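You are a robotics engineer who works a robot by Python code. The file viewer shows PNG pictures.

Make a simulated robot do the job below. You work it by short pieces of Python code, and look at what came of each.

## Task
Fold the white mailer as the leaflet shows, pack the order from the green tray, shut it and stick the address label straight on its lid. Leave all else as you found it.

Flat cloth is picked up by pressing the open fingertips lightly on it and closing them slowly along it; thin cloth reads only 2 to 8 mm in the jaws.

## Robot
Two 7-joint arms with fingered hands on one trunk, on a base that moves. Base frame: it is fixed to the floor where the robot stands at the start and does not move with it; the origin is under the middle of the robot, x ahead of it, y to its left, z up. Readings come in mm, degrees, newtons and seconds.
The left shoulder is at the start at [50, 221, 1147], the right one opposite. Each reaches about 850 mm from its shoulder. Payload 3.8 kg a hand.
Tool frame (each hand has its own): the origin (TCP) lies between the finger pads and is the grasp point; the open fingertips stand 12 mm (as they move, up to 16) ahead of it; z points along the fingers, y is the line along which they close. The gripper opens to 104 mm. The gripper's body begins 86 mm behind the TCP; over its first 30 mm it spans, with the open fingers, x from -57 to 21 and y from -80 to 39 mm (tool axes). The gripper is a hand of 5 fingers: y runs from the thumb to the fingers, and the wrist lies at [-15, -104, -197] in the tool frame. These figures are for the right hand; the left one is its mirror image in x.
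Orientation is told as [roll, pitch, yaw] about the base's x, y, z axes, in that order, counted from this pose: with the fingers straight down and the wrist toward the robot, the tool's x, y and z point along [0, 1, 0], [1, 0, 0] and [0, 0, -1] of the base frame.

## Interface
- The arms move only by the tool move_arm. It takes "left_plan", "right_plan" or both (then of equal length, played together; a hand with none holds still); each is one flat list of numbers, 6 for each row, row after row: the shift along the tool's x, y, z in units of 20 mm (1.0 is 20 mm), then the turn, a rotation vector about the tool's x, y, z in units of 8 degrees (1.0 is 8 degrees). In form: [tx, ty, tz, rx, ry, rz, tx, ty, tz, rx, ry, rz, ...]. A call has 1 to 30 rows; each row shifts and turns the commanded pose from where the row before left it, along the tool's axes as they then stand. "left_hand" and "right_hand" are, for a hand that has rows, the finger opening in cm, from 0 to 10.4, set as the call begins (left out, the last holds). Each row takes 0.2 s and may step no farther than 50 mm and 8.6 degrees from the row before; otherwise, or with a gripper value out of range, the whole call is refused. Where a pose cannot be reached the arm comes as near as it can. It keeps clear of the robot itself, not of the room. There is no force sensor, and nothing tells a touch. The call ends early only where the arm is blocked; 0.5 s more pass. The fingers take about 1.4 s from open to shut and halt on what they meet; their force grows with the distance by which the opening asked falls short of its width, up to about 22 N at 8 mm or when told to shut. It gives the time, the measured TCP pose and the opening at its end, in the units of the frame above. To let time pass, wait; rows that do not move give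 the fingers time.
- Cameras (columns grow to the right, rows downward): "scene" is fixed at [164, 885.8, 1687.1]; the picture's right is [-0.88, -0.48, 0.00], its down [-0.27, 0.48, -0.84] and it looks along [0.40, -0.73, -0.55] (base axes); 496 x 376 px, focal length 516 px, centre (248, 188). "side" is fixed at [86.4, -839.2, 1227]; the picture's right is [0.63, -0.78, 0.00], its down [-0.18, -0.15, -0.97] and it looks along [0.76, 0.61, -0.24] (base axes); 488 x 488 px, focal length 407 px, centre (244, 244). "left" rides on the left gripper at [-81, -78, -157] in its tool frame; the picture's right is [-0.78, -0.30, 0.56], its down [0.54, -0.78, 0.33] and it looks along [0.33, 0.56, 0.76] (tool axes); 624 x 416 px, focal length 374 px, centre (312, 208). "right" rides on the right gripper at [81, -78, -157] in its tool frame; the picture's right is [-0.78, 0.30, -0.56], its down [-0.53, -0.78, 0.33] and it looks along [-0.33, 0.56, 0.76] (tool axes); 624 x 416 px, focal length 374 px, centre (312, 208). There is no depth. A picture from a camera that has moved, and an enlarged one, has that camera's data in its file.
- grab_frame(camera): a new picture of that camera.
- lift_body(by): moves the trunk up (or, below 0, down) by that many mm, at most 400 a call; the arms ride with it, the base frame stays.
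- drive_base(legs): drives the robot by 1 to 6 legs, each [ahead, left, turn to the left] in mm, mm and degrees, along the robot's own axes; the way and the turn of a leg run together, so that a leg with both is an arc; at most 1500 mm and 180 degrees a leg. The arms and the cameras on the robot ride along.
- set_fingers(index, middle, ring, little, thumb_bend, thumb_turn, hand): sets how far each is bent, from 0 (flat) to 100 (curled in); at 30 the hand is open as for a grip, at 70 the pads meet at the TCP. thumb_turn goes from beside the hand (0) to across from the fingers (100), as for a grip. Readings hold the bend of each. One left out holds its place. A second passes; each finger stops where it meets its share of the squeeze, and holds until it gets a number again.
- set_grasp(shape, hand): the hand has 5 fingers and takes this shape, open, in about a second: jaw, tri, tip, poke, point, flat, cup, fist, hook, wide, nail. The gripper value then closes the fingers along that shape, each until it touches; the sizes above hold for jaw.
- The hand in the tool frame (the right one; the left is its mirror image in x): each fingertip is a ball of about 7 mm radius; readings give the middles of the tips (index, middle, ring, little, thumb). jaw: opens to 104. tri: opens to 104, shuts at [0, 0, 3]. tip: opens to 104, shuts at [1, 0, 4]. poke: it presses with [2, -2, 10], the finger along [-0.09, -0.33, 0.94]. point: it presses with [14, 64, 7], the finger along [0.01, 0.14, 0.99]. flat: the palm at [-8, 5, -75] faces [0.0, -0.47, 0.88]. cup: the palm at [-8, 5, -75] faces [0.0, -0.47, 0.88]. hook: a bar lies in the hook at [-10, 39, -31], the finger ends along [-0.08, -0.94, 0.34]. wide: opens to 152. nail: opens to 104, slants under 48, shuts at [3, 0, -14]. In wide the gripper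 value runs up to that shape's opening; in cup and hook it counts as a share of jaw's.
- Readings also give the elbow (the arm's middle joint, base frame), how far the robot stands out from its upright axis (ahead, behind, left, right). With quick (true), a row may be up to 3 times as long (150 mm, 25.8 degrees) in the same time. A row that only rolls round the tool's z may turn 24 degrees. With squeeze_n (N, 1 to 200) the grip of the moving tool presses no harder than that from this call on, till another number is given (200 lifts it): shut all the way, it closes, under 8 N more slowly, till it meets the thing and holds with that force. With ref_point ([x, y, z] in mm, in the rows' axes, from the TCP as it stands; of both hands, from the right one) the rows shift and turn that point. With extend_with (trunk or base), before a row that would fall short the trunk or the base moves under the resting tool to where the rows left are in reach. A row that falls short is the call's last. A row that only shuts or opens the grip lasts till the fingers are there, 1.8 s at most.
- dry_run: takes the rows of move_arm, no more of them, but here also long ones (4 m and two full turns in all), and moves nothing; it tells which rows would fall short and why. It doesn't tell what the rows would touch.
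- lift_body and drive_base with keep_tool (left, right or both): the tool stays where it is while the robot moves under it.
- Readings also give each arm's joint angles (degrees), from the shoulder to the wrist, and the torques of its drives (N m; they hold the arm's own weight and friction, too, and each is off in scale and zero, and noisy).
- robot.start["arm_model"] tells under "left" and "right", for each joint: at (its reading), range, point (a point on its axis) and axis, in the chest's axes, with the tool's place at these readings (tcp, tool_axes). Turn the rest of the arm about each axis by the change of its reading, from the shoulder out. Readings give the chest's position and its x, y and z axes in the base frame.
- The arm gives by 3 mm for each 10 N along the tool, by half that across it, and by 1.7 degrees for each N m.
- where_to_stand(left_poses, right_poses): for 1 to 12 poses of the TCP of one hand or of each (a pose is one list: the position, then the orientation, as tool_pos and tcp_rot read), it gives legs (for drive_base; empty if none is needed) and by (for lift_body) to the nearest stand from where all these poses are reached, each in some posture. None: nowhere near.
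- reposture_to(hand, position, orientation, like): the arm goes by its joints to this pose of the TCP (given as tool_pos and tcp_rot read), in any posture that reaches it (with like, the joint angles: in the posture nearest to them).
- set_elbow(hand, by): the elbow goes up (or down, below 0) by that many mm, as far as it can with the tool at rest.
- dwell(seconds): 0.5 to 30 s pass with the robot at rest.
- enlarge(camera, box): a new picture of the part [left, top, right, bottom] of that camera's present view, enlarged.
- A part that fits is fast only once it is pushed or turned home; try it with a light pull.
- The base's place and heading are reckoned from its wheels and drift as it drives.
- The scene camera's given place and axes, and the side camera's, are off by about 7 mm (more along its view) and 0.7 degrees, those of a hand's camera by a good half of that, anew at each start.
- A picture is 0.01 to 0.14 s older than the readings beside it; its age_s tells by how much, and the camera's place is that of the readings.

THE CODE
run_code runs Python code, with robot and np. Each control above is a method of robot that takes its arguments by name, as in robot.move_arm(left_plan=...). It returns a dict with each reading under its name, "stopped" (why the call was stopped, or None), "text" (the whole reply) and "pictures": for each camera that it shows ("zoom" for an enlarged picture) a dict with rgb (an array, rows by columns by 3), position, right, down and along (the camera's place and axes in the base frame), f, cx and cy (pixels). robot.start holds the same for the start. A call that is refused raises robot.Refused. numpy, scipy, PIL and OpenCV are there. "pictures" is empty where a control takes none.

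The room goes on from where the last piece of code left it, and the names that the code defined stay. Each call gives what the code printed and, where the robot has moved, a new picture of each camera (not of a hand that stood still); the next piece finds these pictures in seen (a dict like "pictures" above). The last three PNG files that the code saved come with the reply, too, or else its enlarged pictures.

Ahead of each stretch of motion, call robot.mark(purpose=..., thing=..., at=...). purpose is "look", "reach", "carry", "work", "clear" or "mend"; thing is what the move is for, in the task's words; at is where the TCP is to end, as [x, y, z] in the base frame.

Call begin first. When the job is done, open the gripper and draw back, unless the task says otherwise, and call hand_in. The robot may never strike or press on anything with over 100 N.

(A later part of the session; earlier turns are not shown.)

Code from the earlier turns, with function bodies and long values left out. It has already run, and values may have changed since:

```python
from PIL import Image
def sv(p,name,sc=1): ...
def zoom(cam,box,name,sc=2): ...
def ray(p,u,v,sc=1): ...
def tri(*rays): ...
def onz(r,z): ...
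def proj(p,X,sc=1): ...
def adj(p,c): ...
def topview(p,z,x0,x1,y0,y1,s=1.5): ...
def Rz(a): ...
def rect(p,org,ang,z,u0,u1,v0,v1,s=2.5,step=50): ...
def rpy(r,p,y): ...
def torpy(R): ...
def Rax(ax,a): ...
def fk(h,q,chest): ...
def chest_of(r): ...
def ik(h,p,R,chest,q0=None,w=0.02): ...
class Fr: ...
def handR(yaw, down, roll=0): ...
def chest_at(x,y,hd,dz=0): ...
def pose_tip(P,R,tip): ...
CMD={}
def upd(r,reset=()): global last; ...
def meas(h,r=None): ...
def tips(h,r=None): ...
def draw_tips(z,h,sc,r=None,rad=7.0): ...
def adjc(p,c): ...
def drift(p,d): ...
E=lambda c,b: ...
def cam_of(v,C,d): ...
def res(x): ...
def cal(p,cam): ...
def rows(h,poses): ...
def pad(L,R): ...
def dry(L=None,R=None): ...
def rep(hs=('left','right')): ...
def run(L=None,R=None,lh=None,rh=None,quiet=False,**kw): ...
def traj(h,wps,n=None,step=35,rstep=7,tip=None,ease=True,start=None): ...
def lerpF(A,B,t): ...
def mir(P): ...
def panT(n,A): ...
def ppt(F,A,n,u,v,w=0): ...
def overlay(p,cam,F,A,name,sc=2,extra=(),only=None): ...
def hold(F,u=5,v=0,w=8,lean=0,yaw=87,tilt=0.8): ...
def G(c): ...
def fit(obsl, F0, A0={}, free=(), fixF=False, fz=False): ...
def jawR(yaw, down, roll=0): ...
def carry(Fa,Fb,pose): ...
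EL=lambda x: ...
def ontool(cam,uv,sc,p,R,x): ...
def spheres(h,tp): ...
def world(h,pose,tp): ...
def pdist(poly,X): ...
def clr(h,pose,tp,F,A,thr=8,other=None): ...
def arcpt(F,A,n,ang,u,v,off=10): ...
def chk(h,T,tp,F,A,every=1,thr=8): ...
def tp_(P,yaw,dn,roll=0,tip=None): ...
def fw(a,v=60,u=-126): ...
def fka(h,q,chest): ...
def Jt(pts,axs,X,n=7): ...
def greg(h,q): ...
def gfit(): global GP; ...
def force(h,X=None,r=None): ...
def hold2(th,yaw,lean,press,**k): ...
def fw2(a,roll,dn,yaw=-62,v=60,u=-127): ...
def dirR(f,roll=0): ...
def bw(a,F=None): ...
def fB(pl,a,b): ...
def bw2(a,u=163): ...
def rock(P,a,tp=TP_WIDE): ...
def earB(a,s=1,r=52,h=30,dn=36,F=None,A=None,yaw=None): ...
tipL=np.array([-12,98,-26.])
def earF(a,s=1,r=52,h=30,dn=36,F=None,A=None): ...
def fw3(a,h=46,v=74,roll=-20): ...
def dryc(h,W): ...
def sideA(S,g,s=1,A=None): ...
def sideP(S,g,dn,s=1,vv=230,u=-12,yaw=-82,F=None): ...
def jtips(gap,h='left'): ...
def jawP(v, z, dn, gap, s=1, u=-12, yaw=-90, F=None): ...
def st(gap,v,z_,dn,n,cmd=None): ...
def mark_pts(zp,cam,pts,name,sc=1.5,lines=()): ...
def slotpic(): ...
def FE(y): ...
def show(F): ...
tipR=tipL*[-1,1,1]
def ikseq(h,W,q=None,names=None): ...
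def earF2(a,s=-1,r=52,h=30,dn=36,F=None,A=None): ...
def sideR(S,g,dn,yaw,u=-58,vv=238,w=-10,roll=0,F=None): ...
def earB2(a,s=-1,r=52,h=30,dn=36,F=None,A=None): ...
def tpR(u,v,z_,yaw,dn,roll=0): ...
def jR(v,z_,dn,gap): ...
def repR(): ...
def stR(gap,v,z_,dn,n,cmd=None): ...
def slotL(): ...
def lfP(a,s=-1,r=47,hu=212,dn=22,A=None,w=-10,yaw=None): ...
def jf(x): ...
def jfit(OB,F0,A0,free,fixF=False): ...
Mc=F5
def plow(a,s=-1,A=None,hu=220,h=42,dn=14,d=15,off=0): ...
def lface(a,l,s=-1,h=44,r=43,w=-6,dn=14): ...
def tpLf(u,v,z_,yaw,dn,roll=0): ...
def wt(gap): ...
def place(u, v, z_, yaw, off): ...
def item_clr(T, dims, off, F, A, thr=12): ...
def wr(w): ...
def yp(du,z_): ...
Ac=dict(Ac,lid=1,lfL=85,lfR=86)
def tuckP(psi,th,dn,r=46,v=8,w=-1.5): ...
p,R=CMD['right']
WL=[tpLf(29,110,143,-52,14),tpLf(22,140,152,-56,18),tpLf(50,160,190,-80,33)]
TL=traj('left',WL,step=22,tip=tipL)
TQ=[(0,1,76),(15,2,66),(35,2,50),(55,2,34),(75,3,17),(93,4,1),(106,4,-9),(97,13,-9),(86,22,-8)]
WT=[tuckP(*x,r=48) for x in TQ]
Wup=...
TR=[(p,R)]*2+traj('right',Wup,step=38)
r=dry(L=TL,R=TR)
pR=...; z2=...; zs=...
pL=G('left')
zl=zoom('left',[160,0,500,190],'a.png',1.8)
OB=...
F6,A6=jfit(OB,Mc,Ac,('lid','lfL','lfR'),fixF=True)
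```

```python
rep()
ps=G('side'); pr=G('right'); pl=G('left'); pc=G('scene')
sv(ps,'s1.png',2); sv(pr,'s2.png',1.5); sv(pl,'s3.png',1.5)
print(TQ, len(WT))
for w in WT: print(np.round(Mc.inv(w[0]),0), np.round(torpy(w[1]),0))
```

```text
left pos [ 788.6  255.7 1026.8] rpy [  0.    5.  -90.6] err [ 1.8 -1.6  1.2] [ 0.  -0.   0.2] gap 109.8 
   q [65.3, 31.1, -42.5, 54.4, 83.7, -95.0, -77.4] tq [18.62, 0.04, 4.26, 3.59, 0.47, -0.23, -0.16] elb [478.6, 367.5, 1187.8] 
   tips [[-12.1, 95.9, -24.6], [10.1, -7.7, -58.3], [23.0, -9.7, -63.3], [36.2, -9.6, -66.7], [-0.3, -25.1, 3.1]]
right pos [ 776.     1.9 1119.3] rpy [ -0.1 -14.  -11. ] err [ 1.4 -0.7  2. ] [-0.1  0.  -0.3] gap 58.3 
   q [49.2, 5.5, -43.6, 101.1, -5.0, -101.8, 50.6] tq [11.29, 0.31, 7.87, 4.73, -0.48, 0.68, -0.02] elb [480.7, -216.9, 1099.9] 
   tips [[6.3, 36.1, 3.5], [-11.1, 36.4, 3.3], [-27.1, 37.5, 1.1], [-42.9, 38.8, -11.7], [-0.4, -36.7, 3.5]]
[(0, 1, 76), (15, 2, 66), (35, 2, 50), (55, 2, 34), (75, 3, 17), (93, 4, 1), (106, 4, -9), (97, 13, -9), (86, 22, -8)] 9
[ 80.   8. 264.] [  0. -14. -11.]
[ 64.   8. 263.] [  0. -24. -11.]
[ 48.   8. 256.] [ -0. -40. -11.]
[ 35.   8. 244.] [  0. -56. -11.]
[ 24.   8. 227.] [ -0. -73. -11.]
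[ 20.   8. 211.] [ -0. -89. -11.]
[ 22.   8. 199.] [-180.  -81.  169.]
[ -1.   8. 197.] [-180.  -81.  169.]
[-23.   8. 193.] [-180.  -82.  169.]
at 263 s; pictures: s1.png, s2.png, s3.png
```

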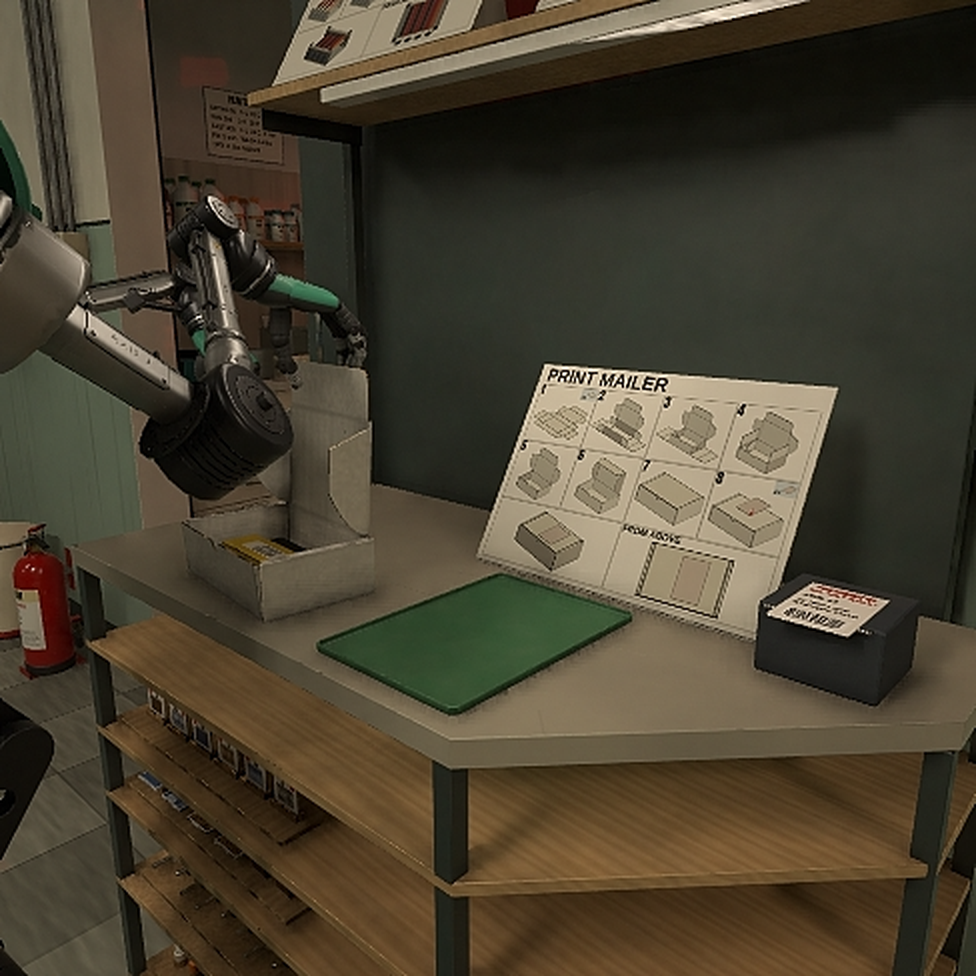

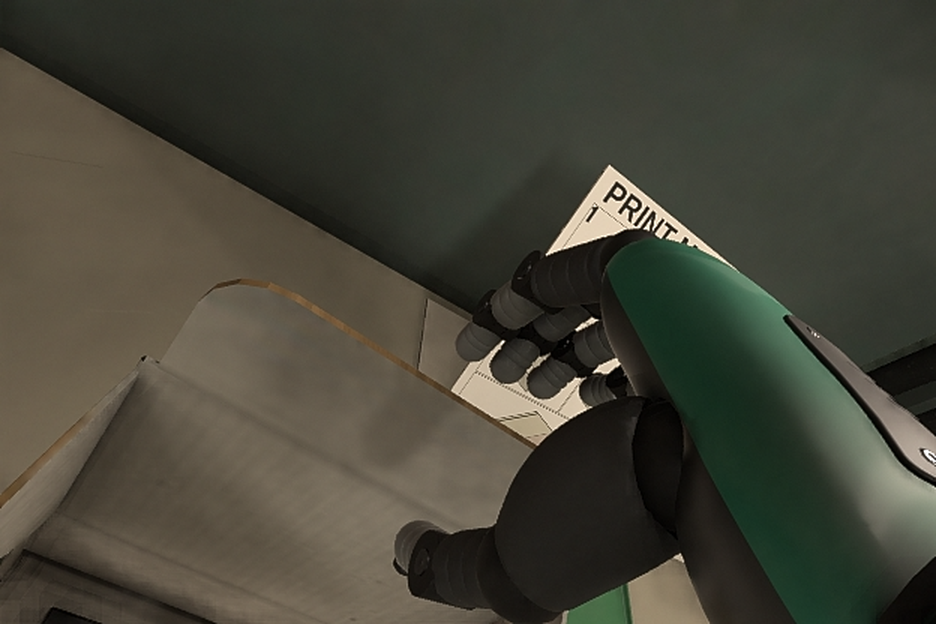

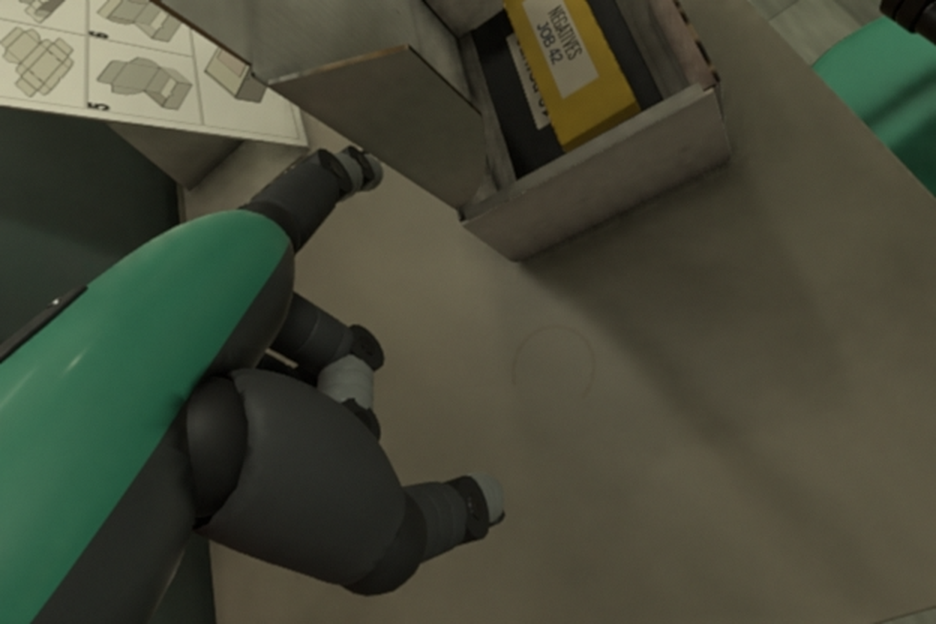

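```python
z=zoom('side',[235,175,425,325],'s1.png',2.2)
overlay(pr,'right',Mc,dict(Ac,lid=0,lfL=80,tuck=0),'s2.png',sc=1.5,only=['lid','tuck','lfL'])
overlay(pl,'left',Mc,dict(Ac,lid=0,lfL=80,tuck=0),'s3.png',sc=1.5,only=['lid','tuck','lfL','SL','IL','F','SR'])
```

```text
at 263 s; pictures: s1.png, s2.png, s3.png
```

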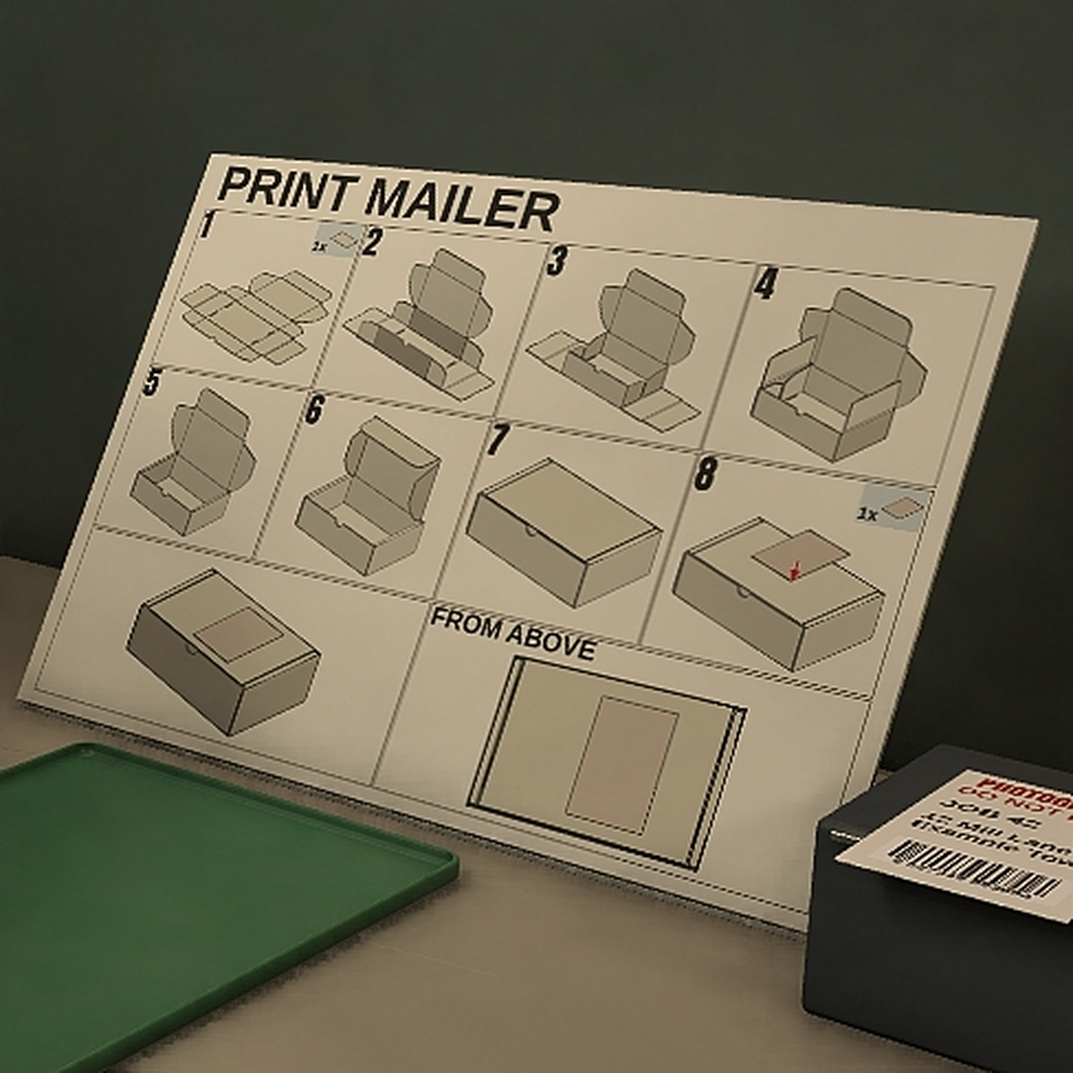

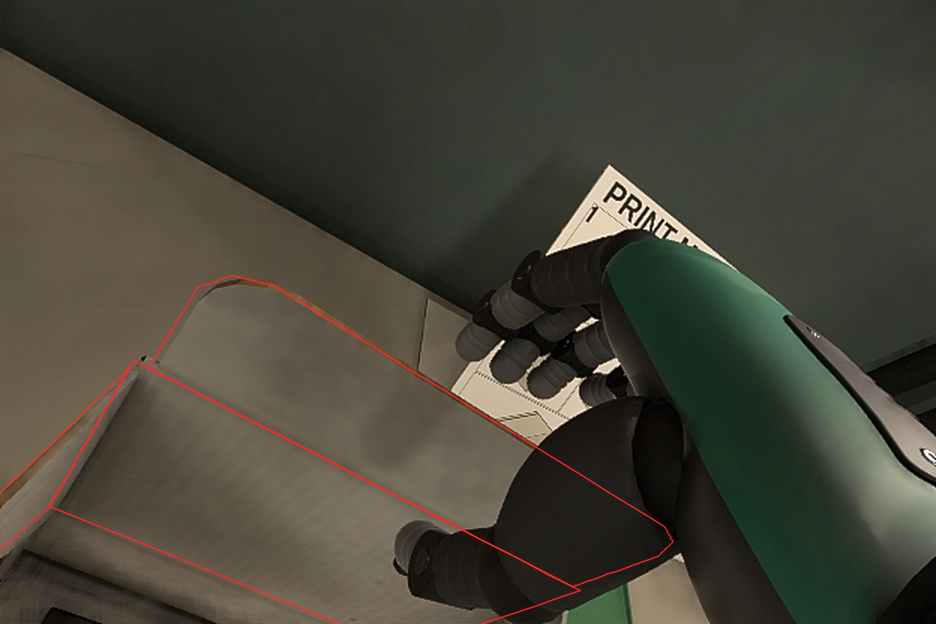

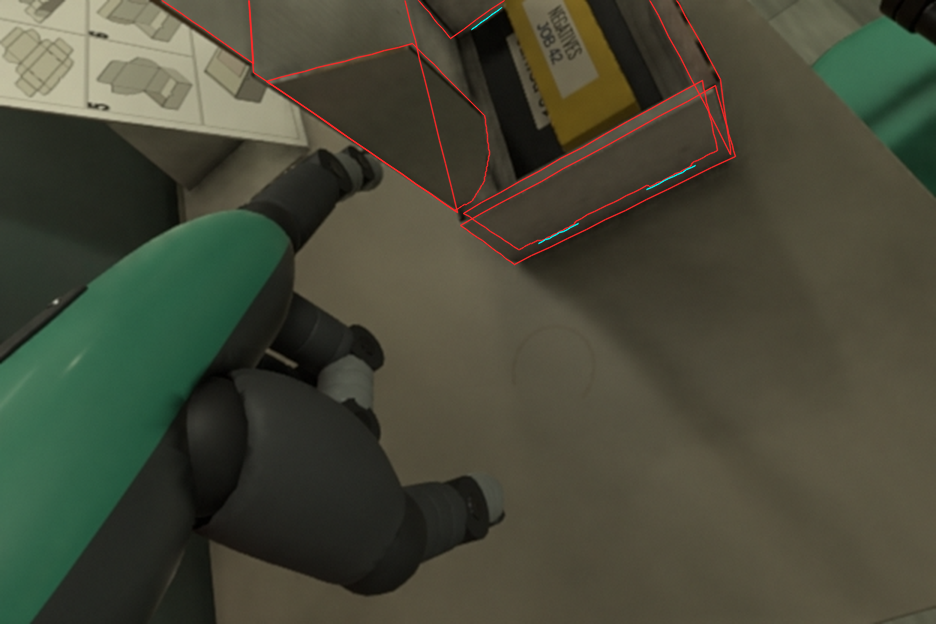

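```python
robot.mark(purpose='work',thing='tuck flap of the mailer lid',at=[float(x) for x in WT[6][0]])
run(R=[CMD['right']],rh=0,squeeze_n=18)
T=traj('right',WT[1:4],step=14,rstep=5.5,ease=True)
print(len(T))
r=run(R=T)
print(force('right',np.array([0,0,3.])))
pr=G('right'); pl=G('left')
overlay(pr,'right',Mc,dict(Ac,lid=2,lfL=80,tuck=55),'s2.png',sc=1.5,only=['lid','tuck','lfL'])
overlay(pl,'left',Mc,dict(Ac,lid=2,lfL=80,tuck=55),'s3.png',sc=1.5,only=['lid','tuck','lfL','SL','IL','F','SR'])
z=robot.enlarge(camera='side',box=[70,140,230,320])['pictures']['zoom']
overlay(z,'side',Mc,dict(Ac,lid=2,lfL=80,tuck=55),'s1.png',sc=1.6,only=['lid','tuck','lfR','SR','F'])
```

```text
t 265.3 chest [204.4, 7.8, 1285.0]
right pos [ 775.8    2.  1118.9] rpy [ -0.2 -14.  -10.9] err [ 1.2 -0.6  1.6] [-0.2  0.  -0.2] gap 0.1 
   q [49.1, 5.6, -43.6, 101.1, -5.0, -101.6, 50.6] tq [11.0, 0.17, 8.75, 4.08, -0.3, 0.39, -0.02] elb [480.7, -216.9, 1099.9] 
   tips [[5.8, 3.2, 4.8], [-11.0, 5.1, 3.1], [-28.3, 4.0, 0.7], [-42.6, 6.2, -11.4], [-0.5, -11.7, 3.7]]
9
t 267.7 chest [203.8, 8.0, 1284.2]
right pos [ 728.8   11.3 1101.4] rpy [ -0.8 -56.3  -9.9] err [-1.5  0.3  4.5] [-0.5 -0.2  0.2] gap 0.1 
   q [39.8, 19.1, -71.4, 112.8, -49.9, -90.1, 75.5] tq [5.91, 1.38, 7.33, 3.19, 0.42, -0.26, 0.07] elb [434.9, -275.7, 1065.8] 
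   tips [[7.9, 3.8, 4.2], [-9.5, 5.2, 2.8], [-28.3, 4.0, 0.7], [-42.1, 4.9, -11.4], [1.4, -7.9, 3.5]]
[ 1.3 -0.3 -6.2]
at 268 s; pictures: scene, right, side, s2.png, s3.png, s1.png
```

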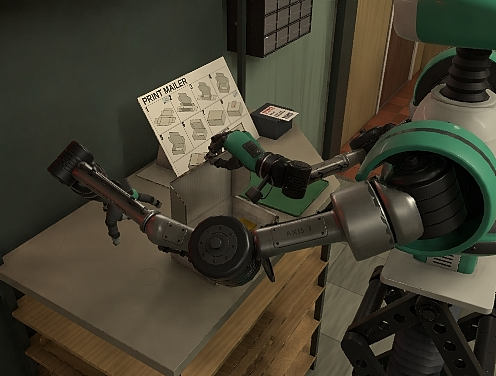

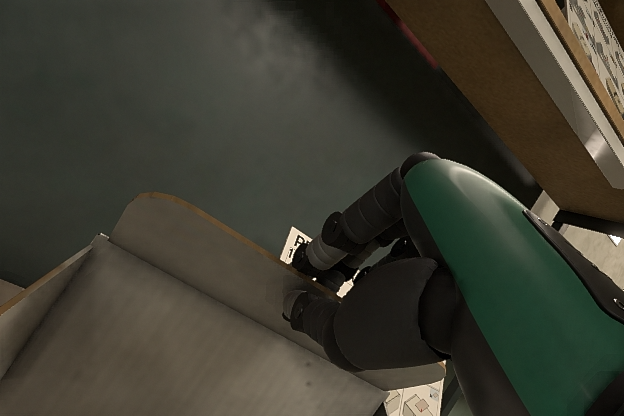

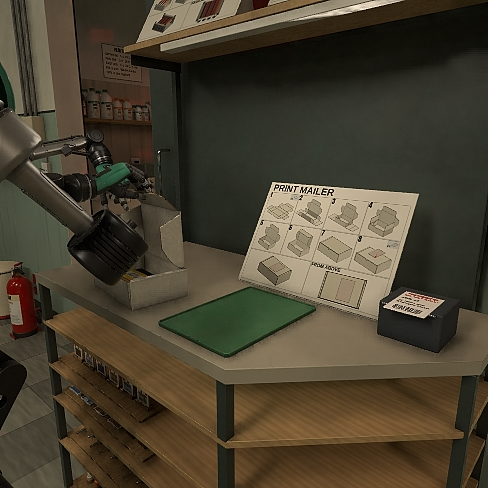

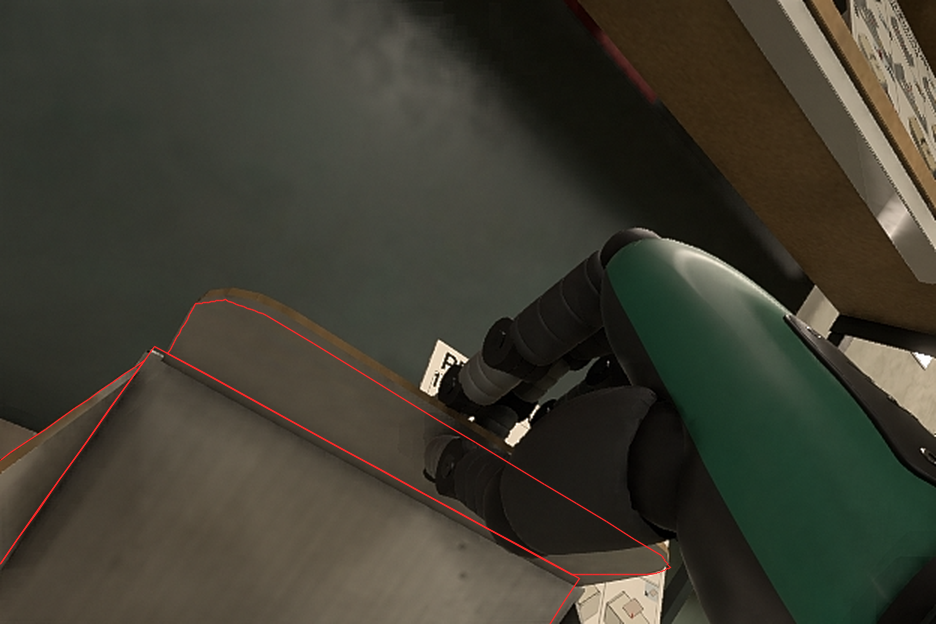

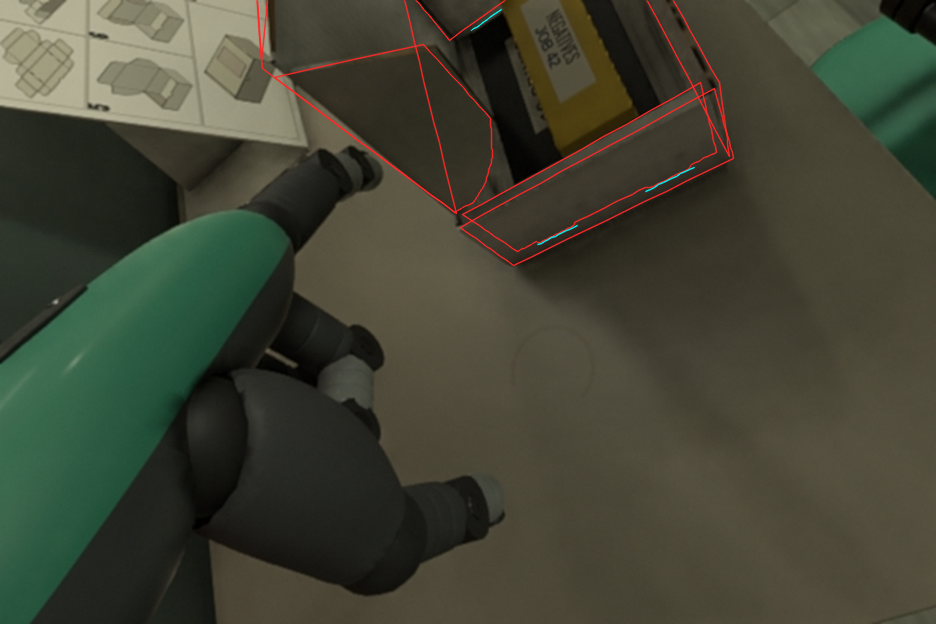

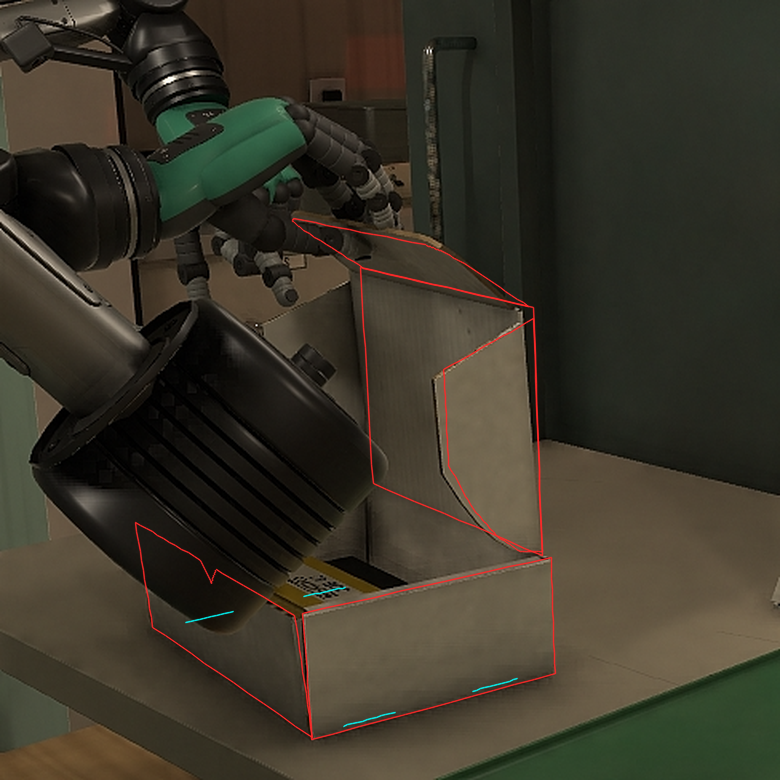

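```python
T=traj('right',WT[4:7],step=14,rstep=5.5,ease=True)
print(len(T)); print(dry(None,T))
r=run(R=T)
print(force('right',np.array([0,0,3.])))
pr=G('right'); pl=G('left')
A_=dict(Ac,lid=4,lfL=80,tuck=106)
overlay(pr,'right',Mc,A_,'s2.png',sc=1.5,only=['lid','tuck','lfL','lfR','IL'])
overlay(pl,'left',Mc,A_,'s3.png',sc=1.5,only=['lid','tuck','lfL','SL','IL','F','SR'])
z=robot.enlarge(camera='side',box=[70,140,230,320])['pictures']['zoom']
overlay(z,'side',Mc,A_,'s1.png',sc=1.6,only=['lid','tuck','lfR','SR','F'])
```

```text
9
9 rows: every row is in reach
right fingertips at the last pose, as now bent (base frame): [[723.0, 21.0, 1058.0], [718.0, 3.0, 1059.0], [713.0, -14.0, 1058.0], [698.0, -25.0, 1056.0], [722.0, 14.0, 1046.0]]
{'stopped': None, 'text': 'every row is in reach\nright fingertips at the last pose, as now bent (base frame): [[723.0, 21.0, 1058.0], [718.0, 3.0, 1059.0], [713.0, -14.0, 1058.0], [698.0, -25.0, 1056.0], [722.0, 14.0, 1046.0]]', 'every row is in reach': '', 'right fingertips at the last pose, as now bent (base frame)': [[723.0, 21.0, 1058.0], [718.0, 3.0, 1059.0], [713.0, -14.0, 1058.0], [698.0, -25.0, 1056.0], [722.0, 14.0, 1046.0]], 'pictures': {}}
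t 269.9 chest [204.5, 7.7, 1284.0]
right pos [ 716.    13.6 1055.9] rpy [-177.8  -80.9  167.2] err [-1.3  0.1  3.4] [-0.4 -0.   0.1] gap 0.1 
   q [40.1, 13.7, -89.2, 76.6, -94.0, -100.0, 108.6] tq [7.83, 0.46, 7.73, 3.88, 0.17, 0.36, 0.06] elb [431.5, -249.0, 1056.1] 
   tips [[6.9, 3.6, 3.4], [-9.5, 5.2, 2.8], [-27.5, 3.9, 0.0], [-42.2, 1.2, -12.4], [1.8, -8.7, 3.4]]
[ 2.7  1.  -2.9]
at 270 s; pictures: scene, right, side, s2.png, s3.png, s1.png
```

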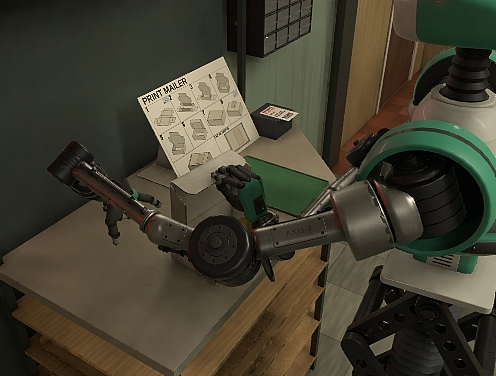

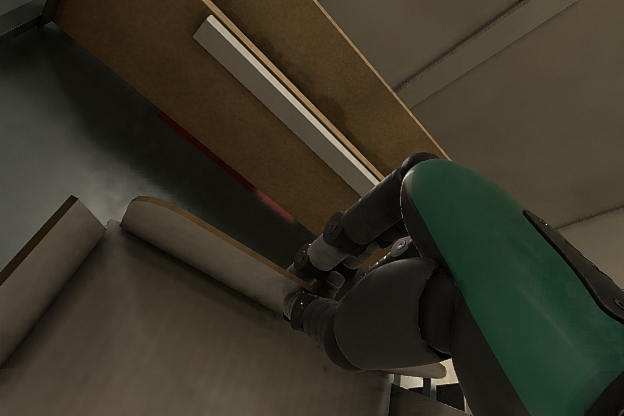

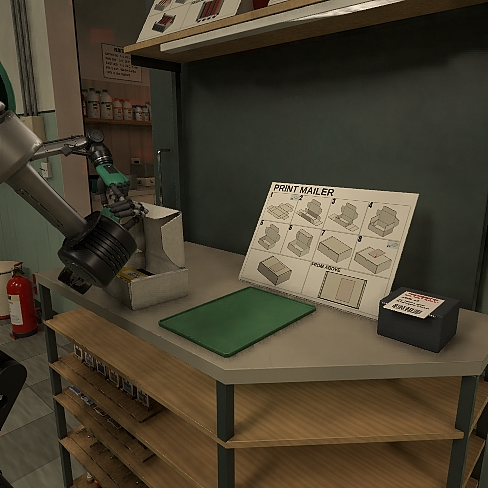

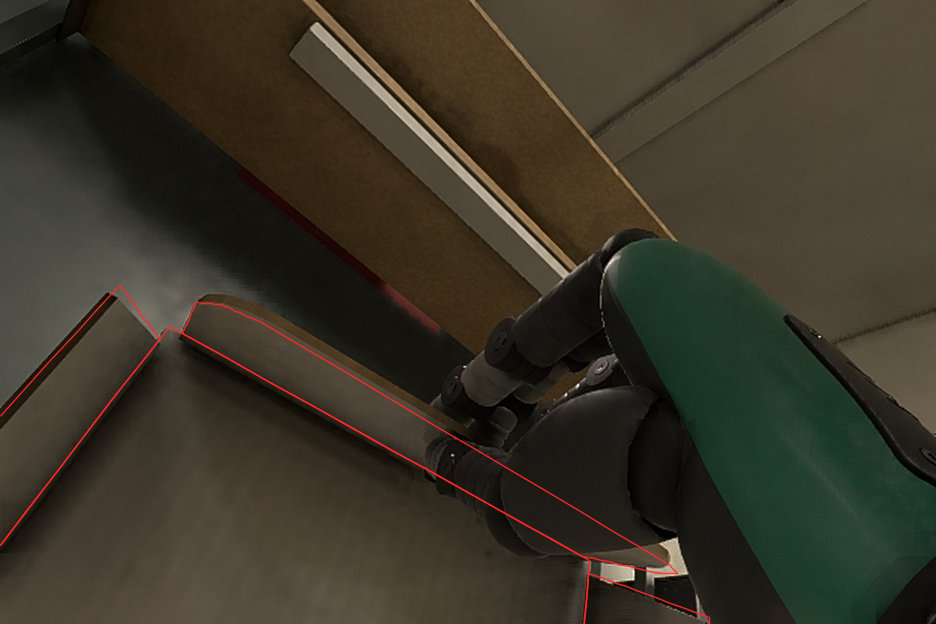

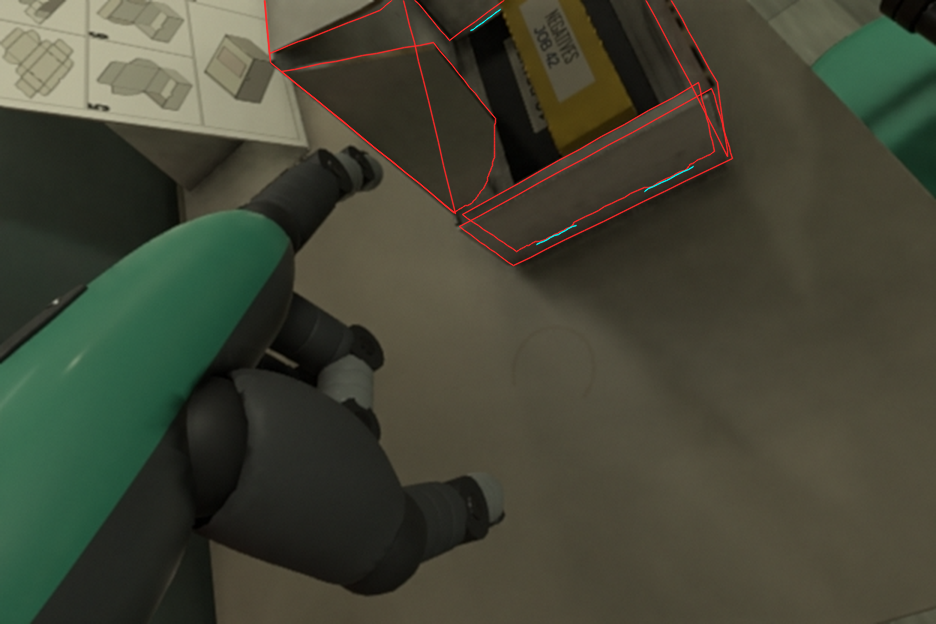

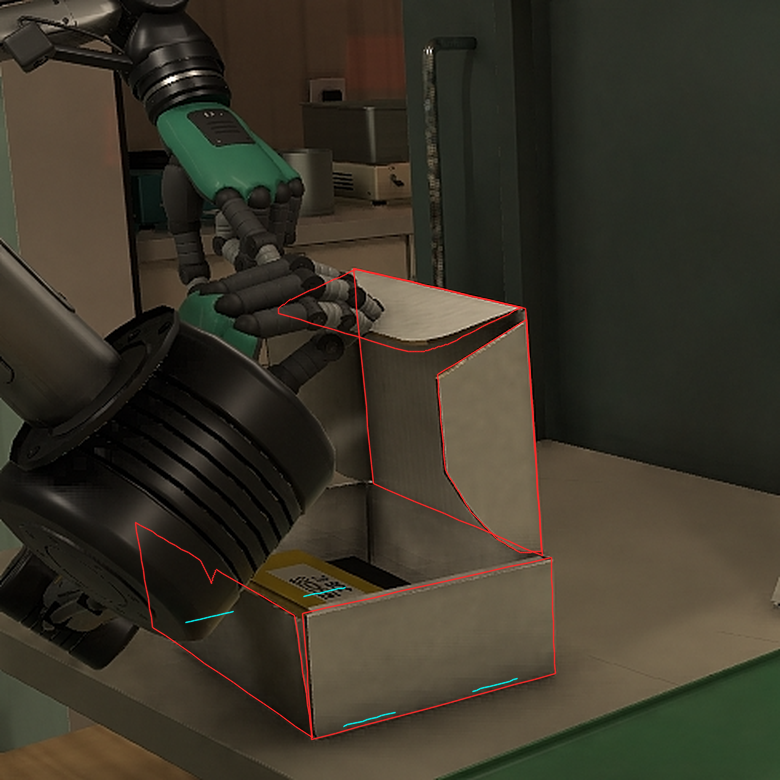

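```python
ch=chest_of(last)
Q2=[(110,4,-9),(98,13,-8),(86,23,-6),(77,33,-4),(70,43,0)]
W2=[tuckP(p,t,d,r=48) for p,t,d in Q2]
ikseq('right',W2)
for (p,t,d),w in zip(Q2,W2):
    print(t,Mc.inv(w[0]).round(0),Mc.inv(wr(w)).round(0),wr(w).round(0),clr('right',w,last['right_fingertips'],Mc,dict(Ac,lid=t,tuck=p),8))
def lidL(th,r=118,v=62,yaw=-82,dn=40,w=-10):
    return pose_tip(ppt(Mc,dict(Ac,lid=th),'lid',142.5+r,v,w),handR(Mc.ang+yaw,dn,0),tipL)
print(tipL,tipR)
for yaw,dn in [(-82,40),(-80,50),(-70,50),(-90,50)]:
    print(yaw,dn)
    WL=[lidL(th,yaw=yaw,dn=dn) for th in (43,60,75,92)]
    ikseq('left',WL)
    for th,w in zip((43,60,75,92),WL): print(clr('left',w,last['left_fingertips'],Mc,dict(Ac,lid=th,tuck=80),8))
```

```text
0 [ 718.   13. 1049.] [  40.   13.  -89.   75.  -94. -100.  110.] err 0.0 sw 529
1 [ 695.   18. 1049.] [  38.   14.  -90.   79.  -95. -101.  106.] err 0.0 sw 516
2 [ 671.   22. 1044.] [  36.   15.  -91.   83.  -95. -102.  103.] err 0.0 sw 503
3 [ 649.   26. 1032.] [  34.   14.  -92.   85.  -96. -104.  102.] err 0.0 sw 498
4 [ 630.   30. 1015.] [  31.   14.  -93.   87.  -95. -105.  100.] err 0.0 sw 493
4 [ 23.   8. 196.] [-155.   -7.   63.] [540.  32. 916.] ['tuck:index 4', 'tuck:index_tip -5', 'tuck:middle 7', 'tuck:middle_tip -3', 'tuck:ring 5', 'tuck:ring_tip -4', 'tuck:little 1', 'tuck:little_tip -4', 'tuck:thumb -3', 'tuck:thumb_tip -0']
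13 [ -1.   8. 196.] [-181.   -7.   66.] [515.  37. 919.] ['tuck:index 4', 'tuck:index_tip -5', 'tuck:middle 7', 'tuck:middle_tip -3', 'tuck:ring 5', 'tuck:ring_tip -4', 'tuck:little 1', 'tuck:little_tip -4', 'tuck:thumb -3', 'tuck:thumb_tip -0']
23 [-25.   8. 191.] [-210.   -7.   67.] [487.  42. 920.] ['tuck:index 4', 'tuck:index_tip -5', 'tuck:middle 7', 'tuck:middle_tip -3', 'tuck:ring 5', 'tuck:ring_tip -4', 'tuck:little 1', 'tuck:little_tip -4', 'tuck:thumb -3', 'tuck:thumb_tip -0']
33 [-48.   8. 179.] [-237.   -7.   62.] [460.  47. 915.] ['tuck:index 4', 'tuck:index_tip -5', 'tuck:middle 7', 'tuck:middle_tip -3', 'tuck:ring 5', 'tuck:ring_tip -4', 'tuck:little 2', 'tuck:little_tip -4', 'tuck:thumb -3', 'tuck:thumb_tip -0']
43 [-67.   8. 162.] [-264.   -7.   58.] [434.  52. 911.] ['tuck:index 4', 'tuck:index_tip -5', 'tuck:middle 7', 'tuck:middle_tip -4', 'tuck:ring 6', 'tuck:ring_tip -4', 'tuck:little 4', 'tuck:little_tip -2', 'tuck:thumb -5', 'tuck:thumb_tip -1']
[-12.  98. -26.] [ 12.  98. -26.]
-82 40
0 [ 729.  170. 1012.] [ 57.  33. -46.  81.  79. -93. -58.] err 0.0 sw 510
1 [704. 175. 988.] [ 52.  37. -46.  87.  79. -90. -57.] err 0.0 sw 489
2 [689. 178. 961.] [ 48.  39. -47.  90.  78. -87. -57.] err 0.0 sw 480
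3 [682. 179. 927.] [ 44.  39. -48.  90.  77. -83. -59.] err 0.0 sw 481
['lid:index 4', 'lid:index_tip -1']
['lid:index 5', 'lid:index_tip -1']
['lid:index 6', 'lid:index_tip -1']
['lid:index 7', 'lid:index_tip -1']
-80 50
0 [ 725.  170. 1030.] [ 61.  31. -50.  83.  73. -98. -51.] err 0.0 sw 503
1 [ 701.  175. 1006.] [ 57.  35. -50.  90.  72. -96. -49.] err 0.0 sw 481
2 [686. 177. 979.] [ 53.  37. -51.  93.  71. -93. -48.] err 0.0 sw 470
3 [678. 179. 945.] [ 49.  38. -52.  93.  69. -89. -49.] err 0.0 sw 469
['lid:index 4', 'lid:index_tip -1']
['lid:index 6', 'lid:index_tip -1']
['lid:index 8', 'lid:index_tip -1']
['lid:index_tip -1']
-70 50
0 [ 708.  171. 1030.] [ 58.  34. -48.  90.  71. -97. -39.] err 0.0 sw 481
1 [ 683.  175. 1006.] [ 53.  38. -49.  96.  70. -95. -37.] err 0.0 sw 459
2 [668. 178. 979.] [ 49.  40. -49.  99.  69. -92. -37.] err 0.0 sw 448
3 [660. 180. 945.] [ 46.  41. -50.  99.  67. -88. -38.] err 0.0 sw 448
['lid:index 4', 'lid:index_tip -1']
['lid:index 6', 'lid:index_tip -1']
['lid:index 7', 'lid:index_tip -1']
['lid:index_tip -1']
-90 50
0 [ 743.  166. 1030.] [ 65.  28. -52.  76.  74. -99. -63.] err 0.0 sw 525
1 [ 718.  171. 1006.] [ 60.  32. -52.  84.  74. -97. -60.] err 0.0 sw 502
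2 [703. 174. 979.] [ 56.  34. -53.  87.  73. -94. -60.] err 0.0 sw 491
3 [695. 175. 945.] [ 52.  35. -54.  87.  71. -91. -61.] err 0.0 sw 490
['lid:index 5', 'lid:index_tip -0']
['lid:index 7', 'lid:index_tip -0']
['lid:index 8', 'lid:index_tip -1']
['lid:index_tip -1']
at 270 s; pictures: none, as the robot has not moved
```

```python
Q2=[(95,13,-8),(85,22,-6),(78,30,-4)]
W2=[tuckP(p,t,d,r=48) for p,t,d in Q2]
robot.mark(purpose='work',thing='mailer lid',at=[float(x) for x in W2[-1][0]])
T=traj('right',W2,step=12,rstep=5.5,ease=True)
print(len(T))
r=run(R=T)
print(force('right',np.array([0,0,3.])))
pl=G('left')
A_=dict(Ac,lid=30,lfL=82,tuck=74)
zl=robot.enlarge(camera='left',box=[250,0,510,190])['pictures']['zoom']; sv(zl,'s2.png',1.5)
overlay(pl,'left',Mc,A_,'s3.png',sc=1.5,only=['lid','tuck','lfL','SL','IL','F','SR'])
z=robot.enlarge(camera='side',box=[70,170,210,320])['pictures']['zoom']
overlay(z,'side',Mc,A_,'s1.png',sc=1.6,only=['lid','tuck','lfR','SR','F'])
```

```text
7
t 271.6 chest [204.7, 9.4, 1283.0]
right pos [ 655.7   25.8 1040.1] rpy [-177.6  -85.7  166.8] err [0.5 0.5 2.6] [-0.2 -0.3 -0. ] gap 0.1 
   q [32.7, 14.8, -89.3, 85.8, -97.4, -101.3, 101.1] tq [5.28, 0.41, 7.15, 3.87, 0.12, -0.68, -0.06] elb [403.6, -255.4, 1034.3] 
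   tips [[2.4, 4.4, 3.2], [-9.5, 5.2, 2.8], [-27.8, 5.0, 0.3], [-43.0, 1.3, -12.9], [-1.3, -8.9, 3.4]]
[-0.7 -2.6 -3.2]
at 272 s; pictures: scene, right, side, s2.png, s3.png, s1.png
```

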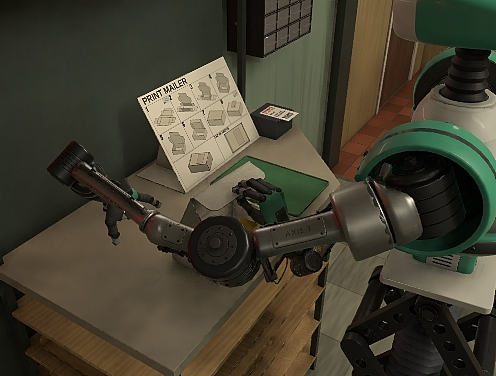

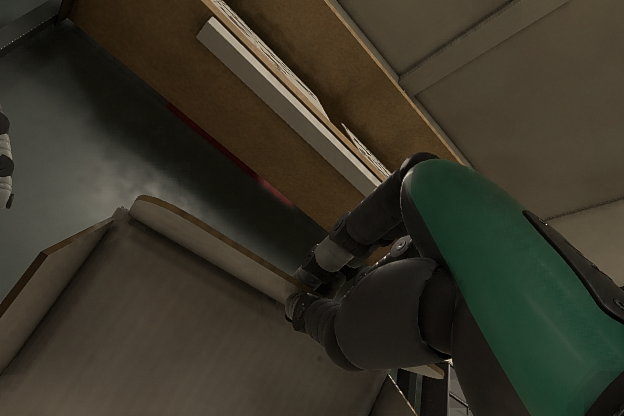

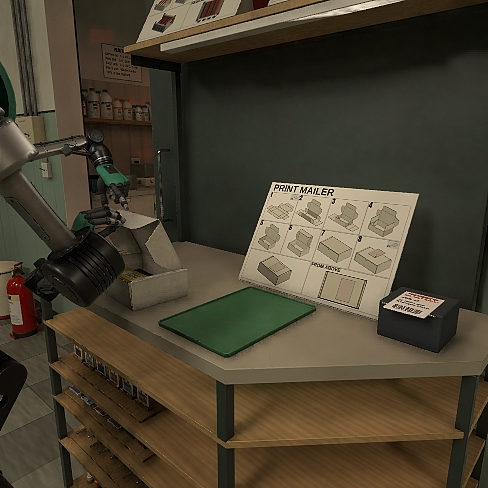

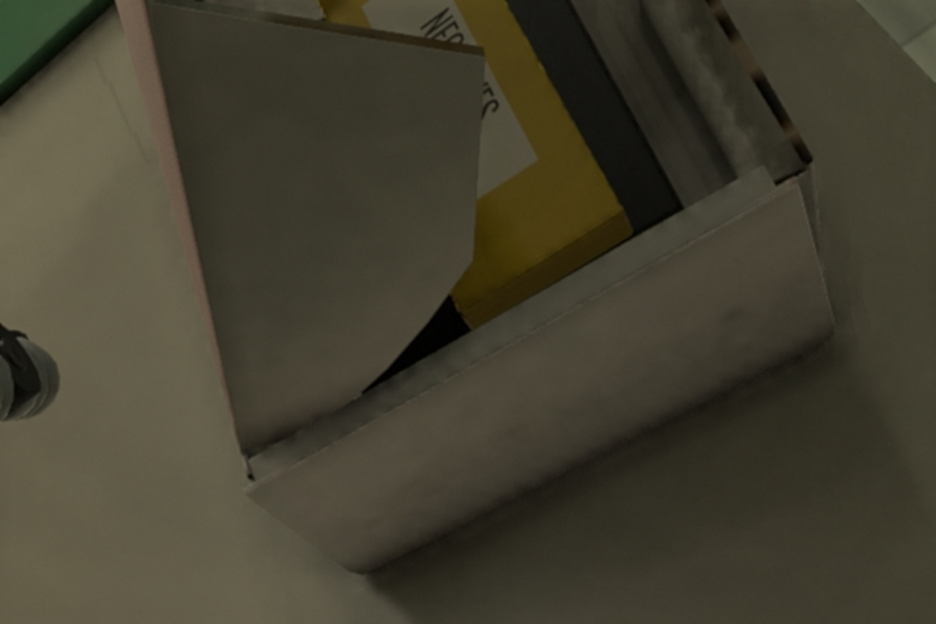

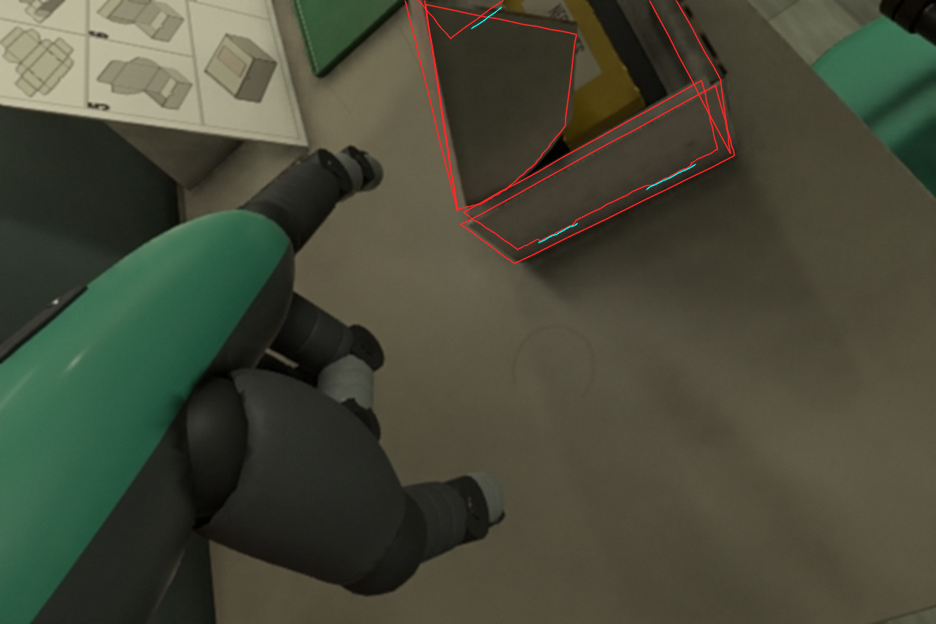

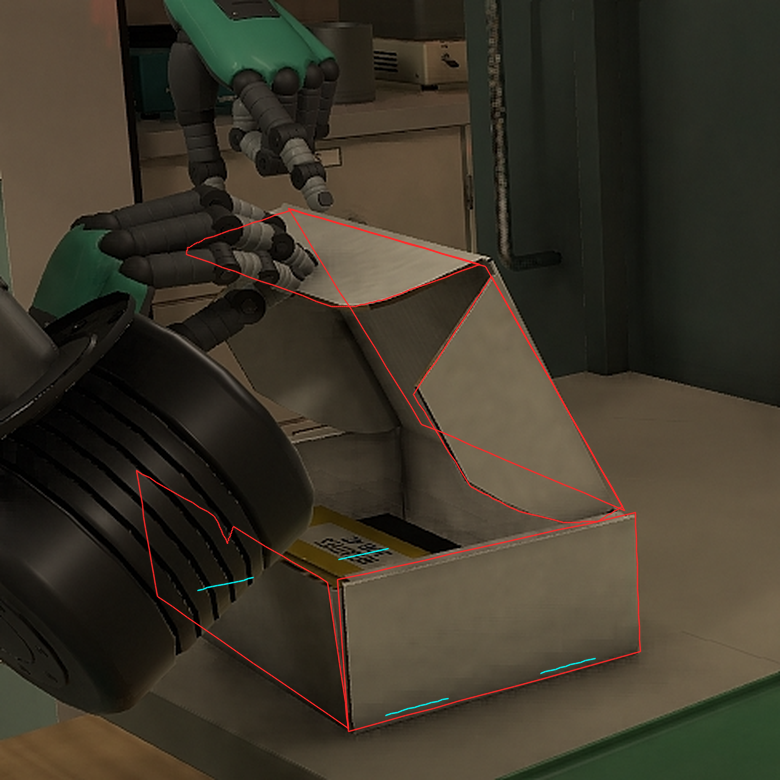

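```python
zl=robot.enlarge(camera='left',box=[305,95,385,155])['pictures']['zoom']
a=zl['rgb'].astype(float); a=np.clip((a-20)*2.4,0,255).astype(np.uint8); Image.fromarray(a).resize((int(a.shape[1]*1.6),int(a.shape[0]*1.6)),Image.LANCZOS).save('s2.png')
z=robot.enlarge(camera='side',box=[115,240,195,290])['pictures']['zoom']
a=z['rgb'].astype(float); a=np.clip((a-20)*1.8,0,255).astype(np.uint8); Image.fromarray(a).resize((int(a.shape[1]*2.2),int(a.shape[0]*2.2)),Image.LANCZOS).save('s1.png')
```

```text
at 272 s; pictures: s2.png, s1.png
```

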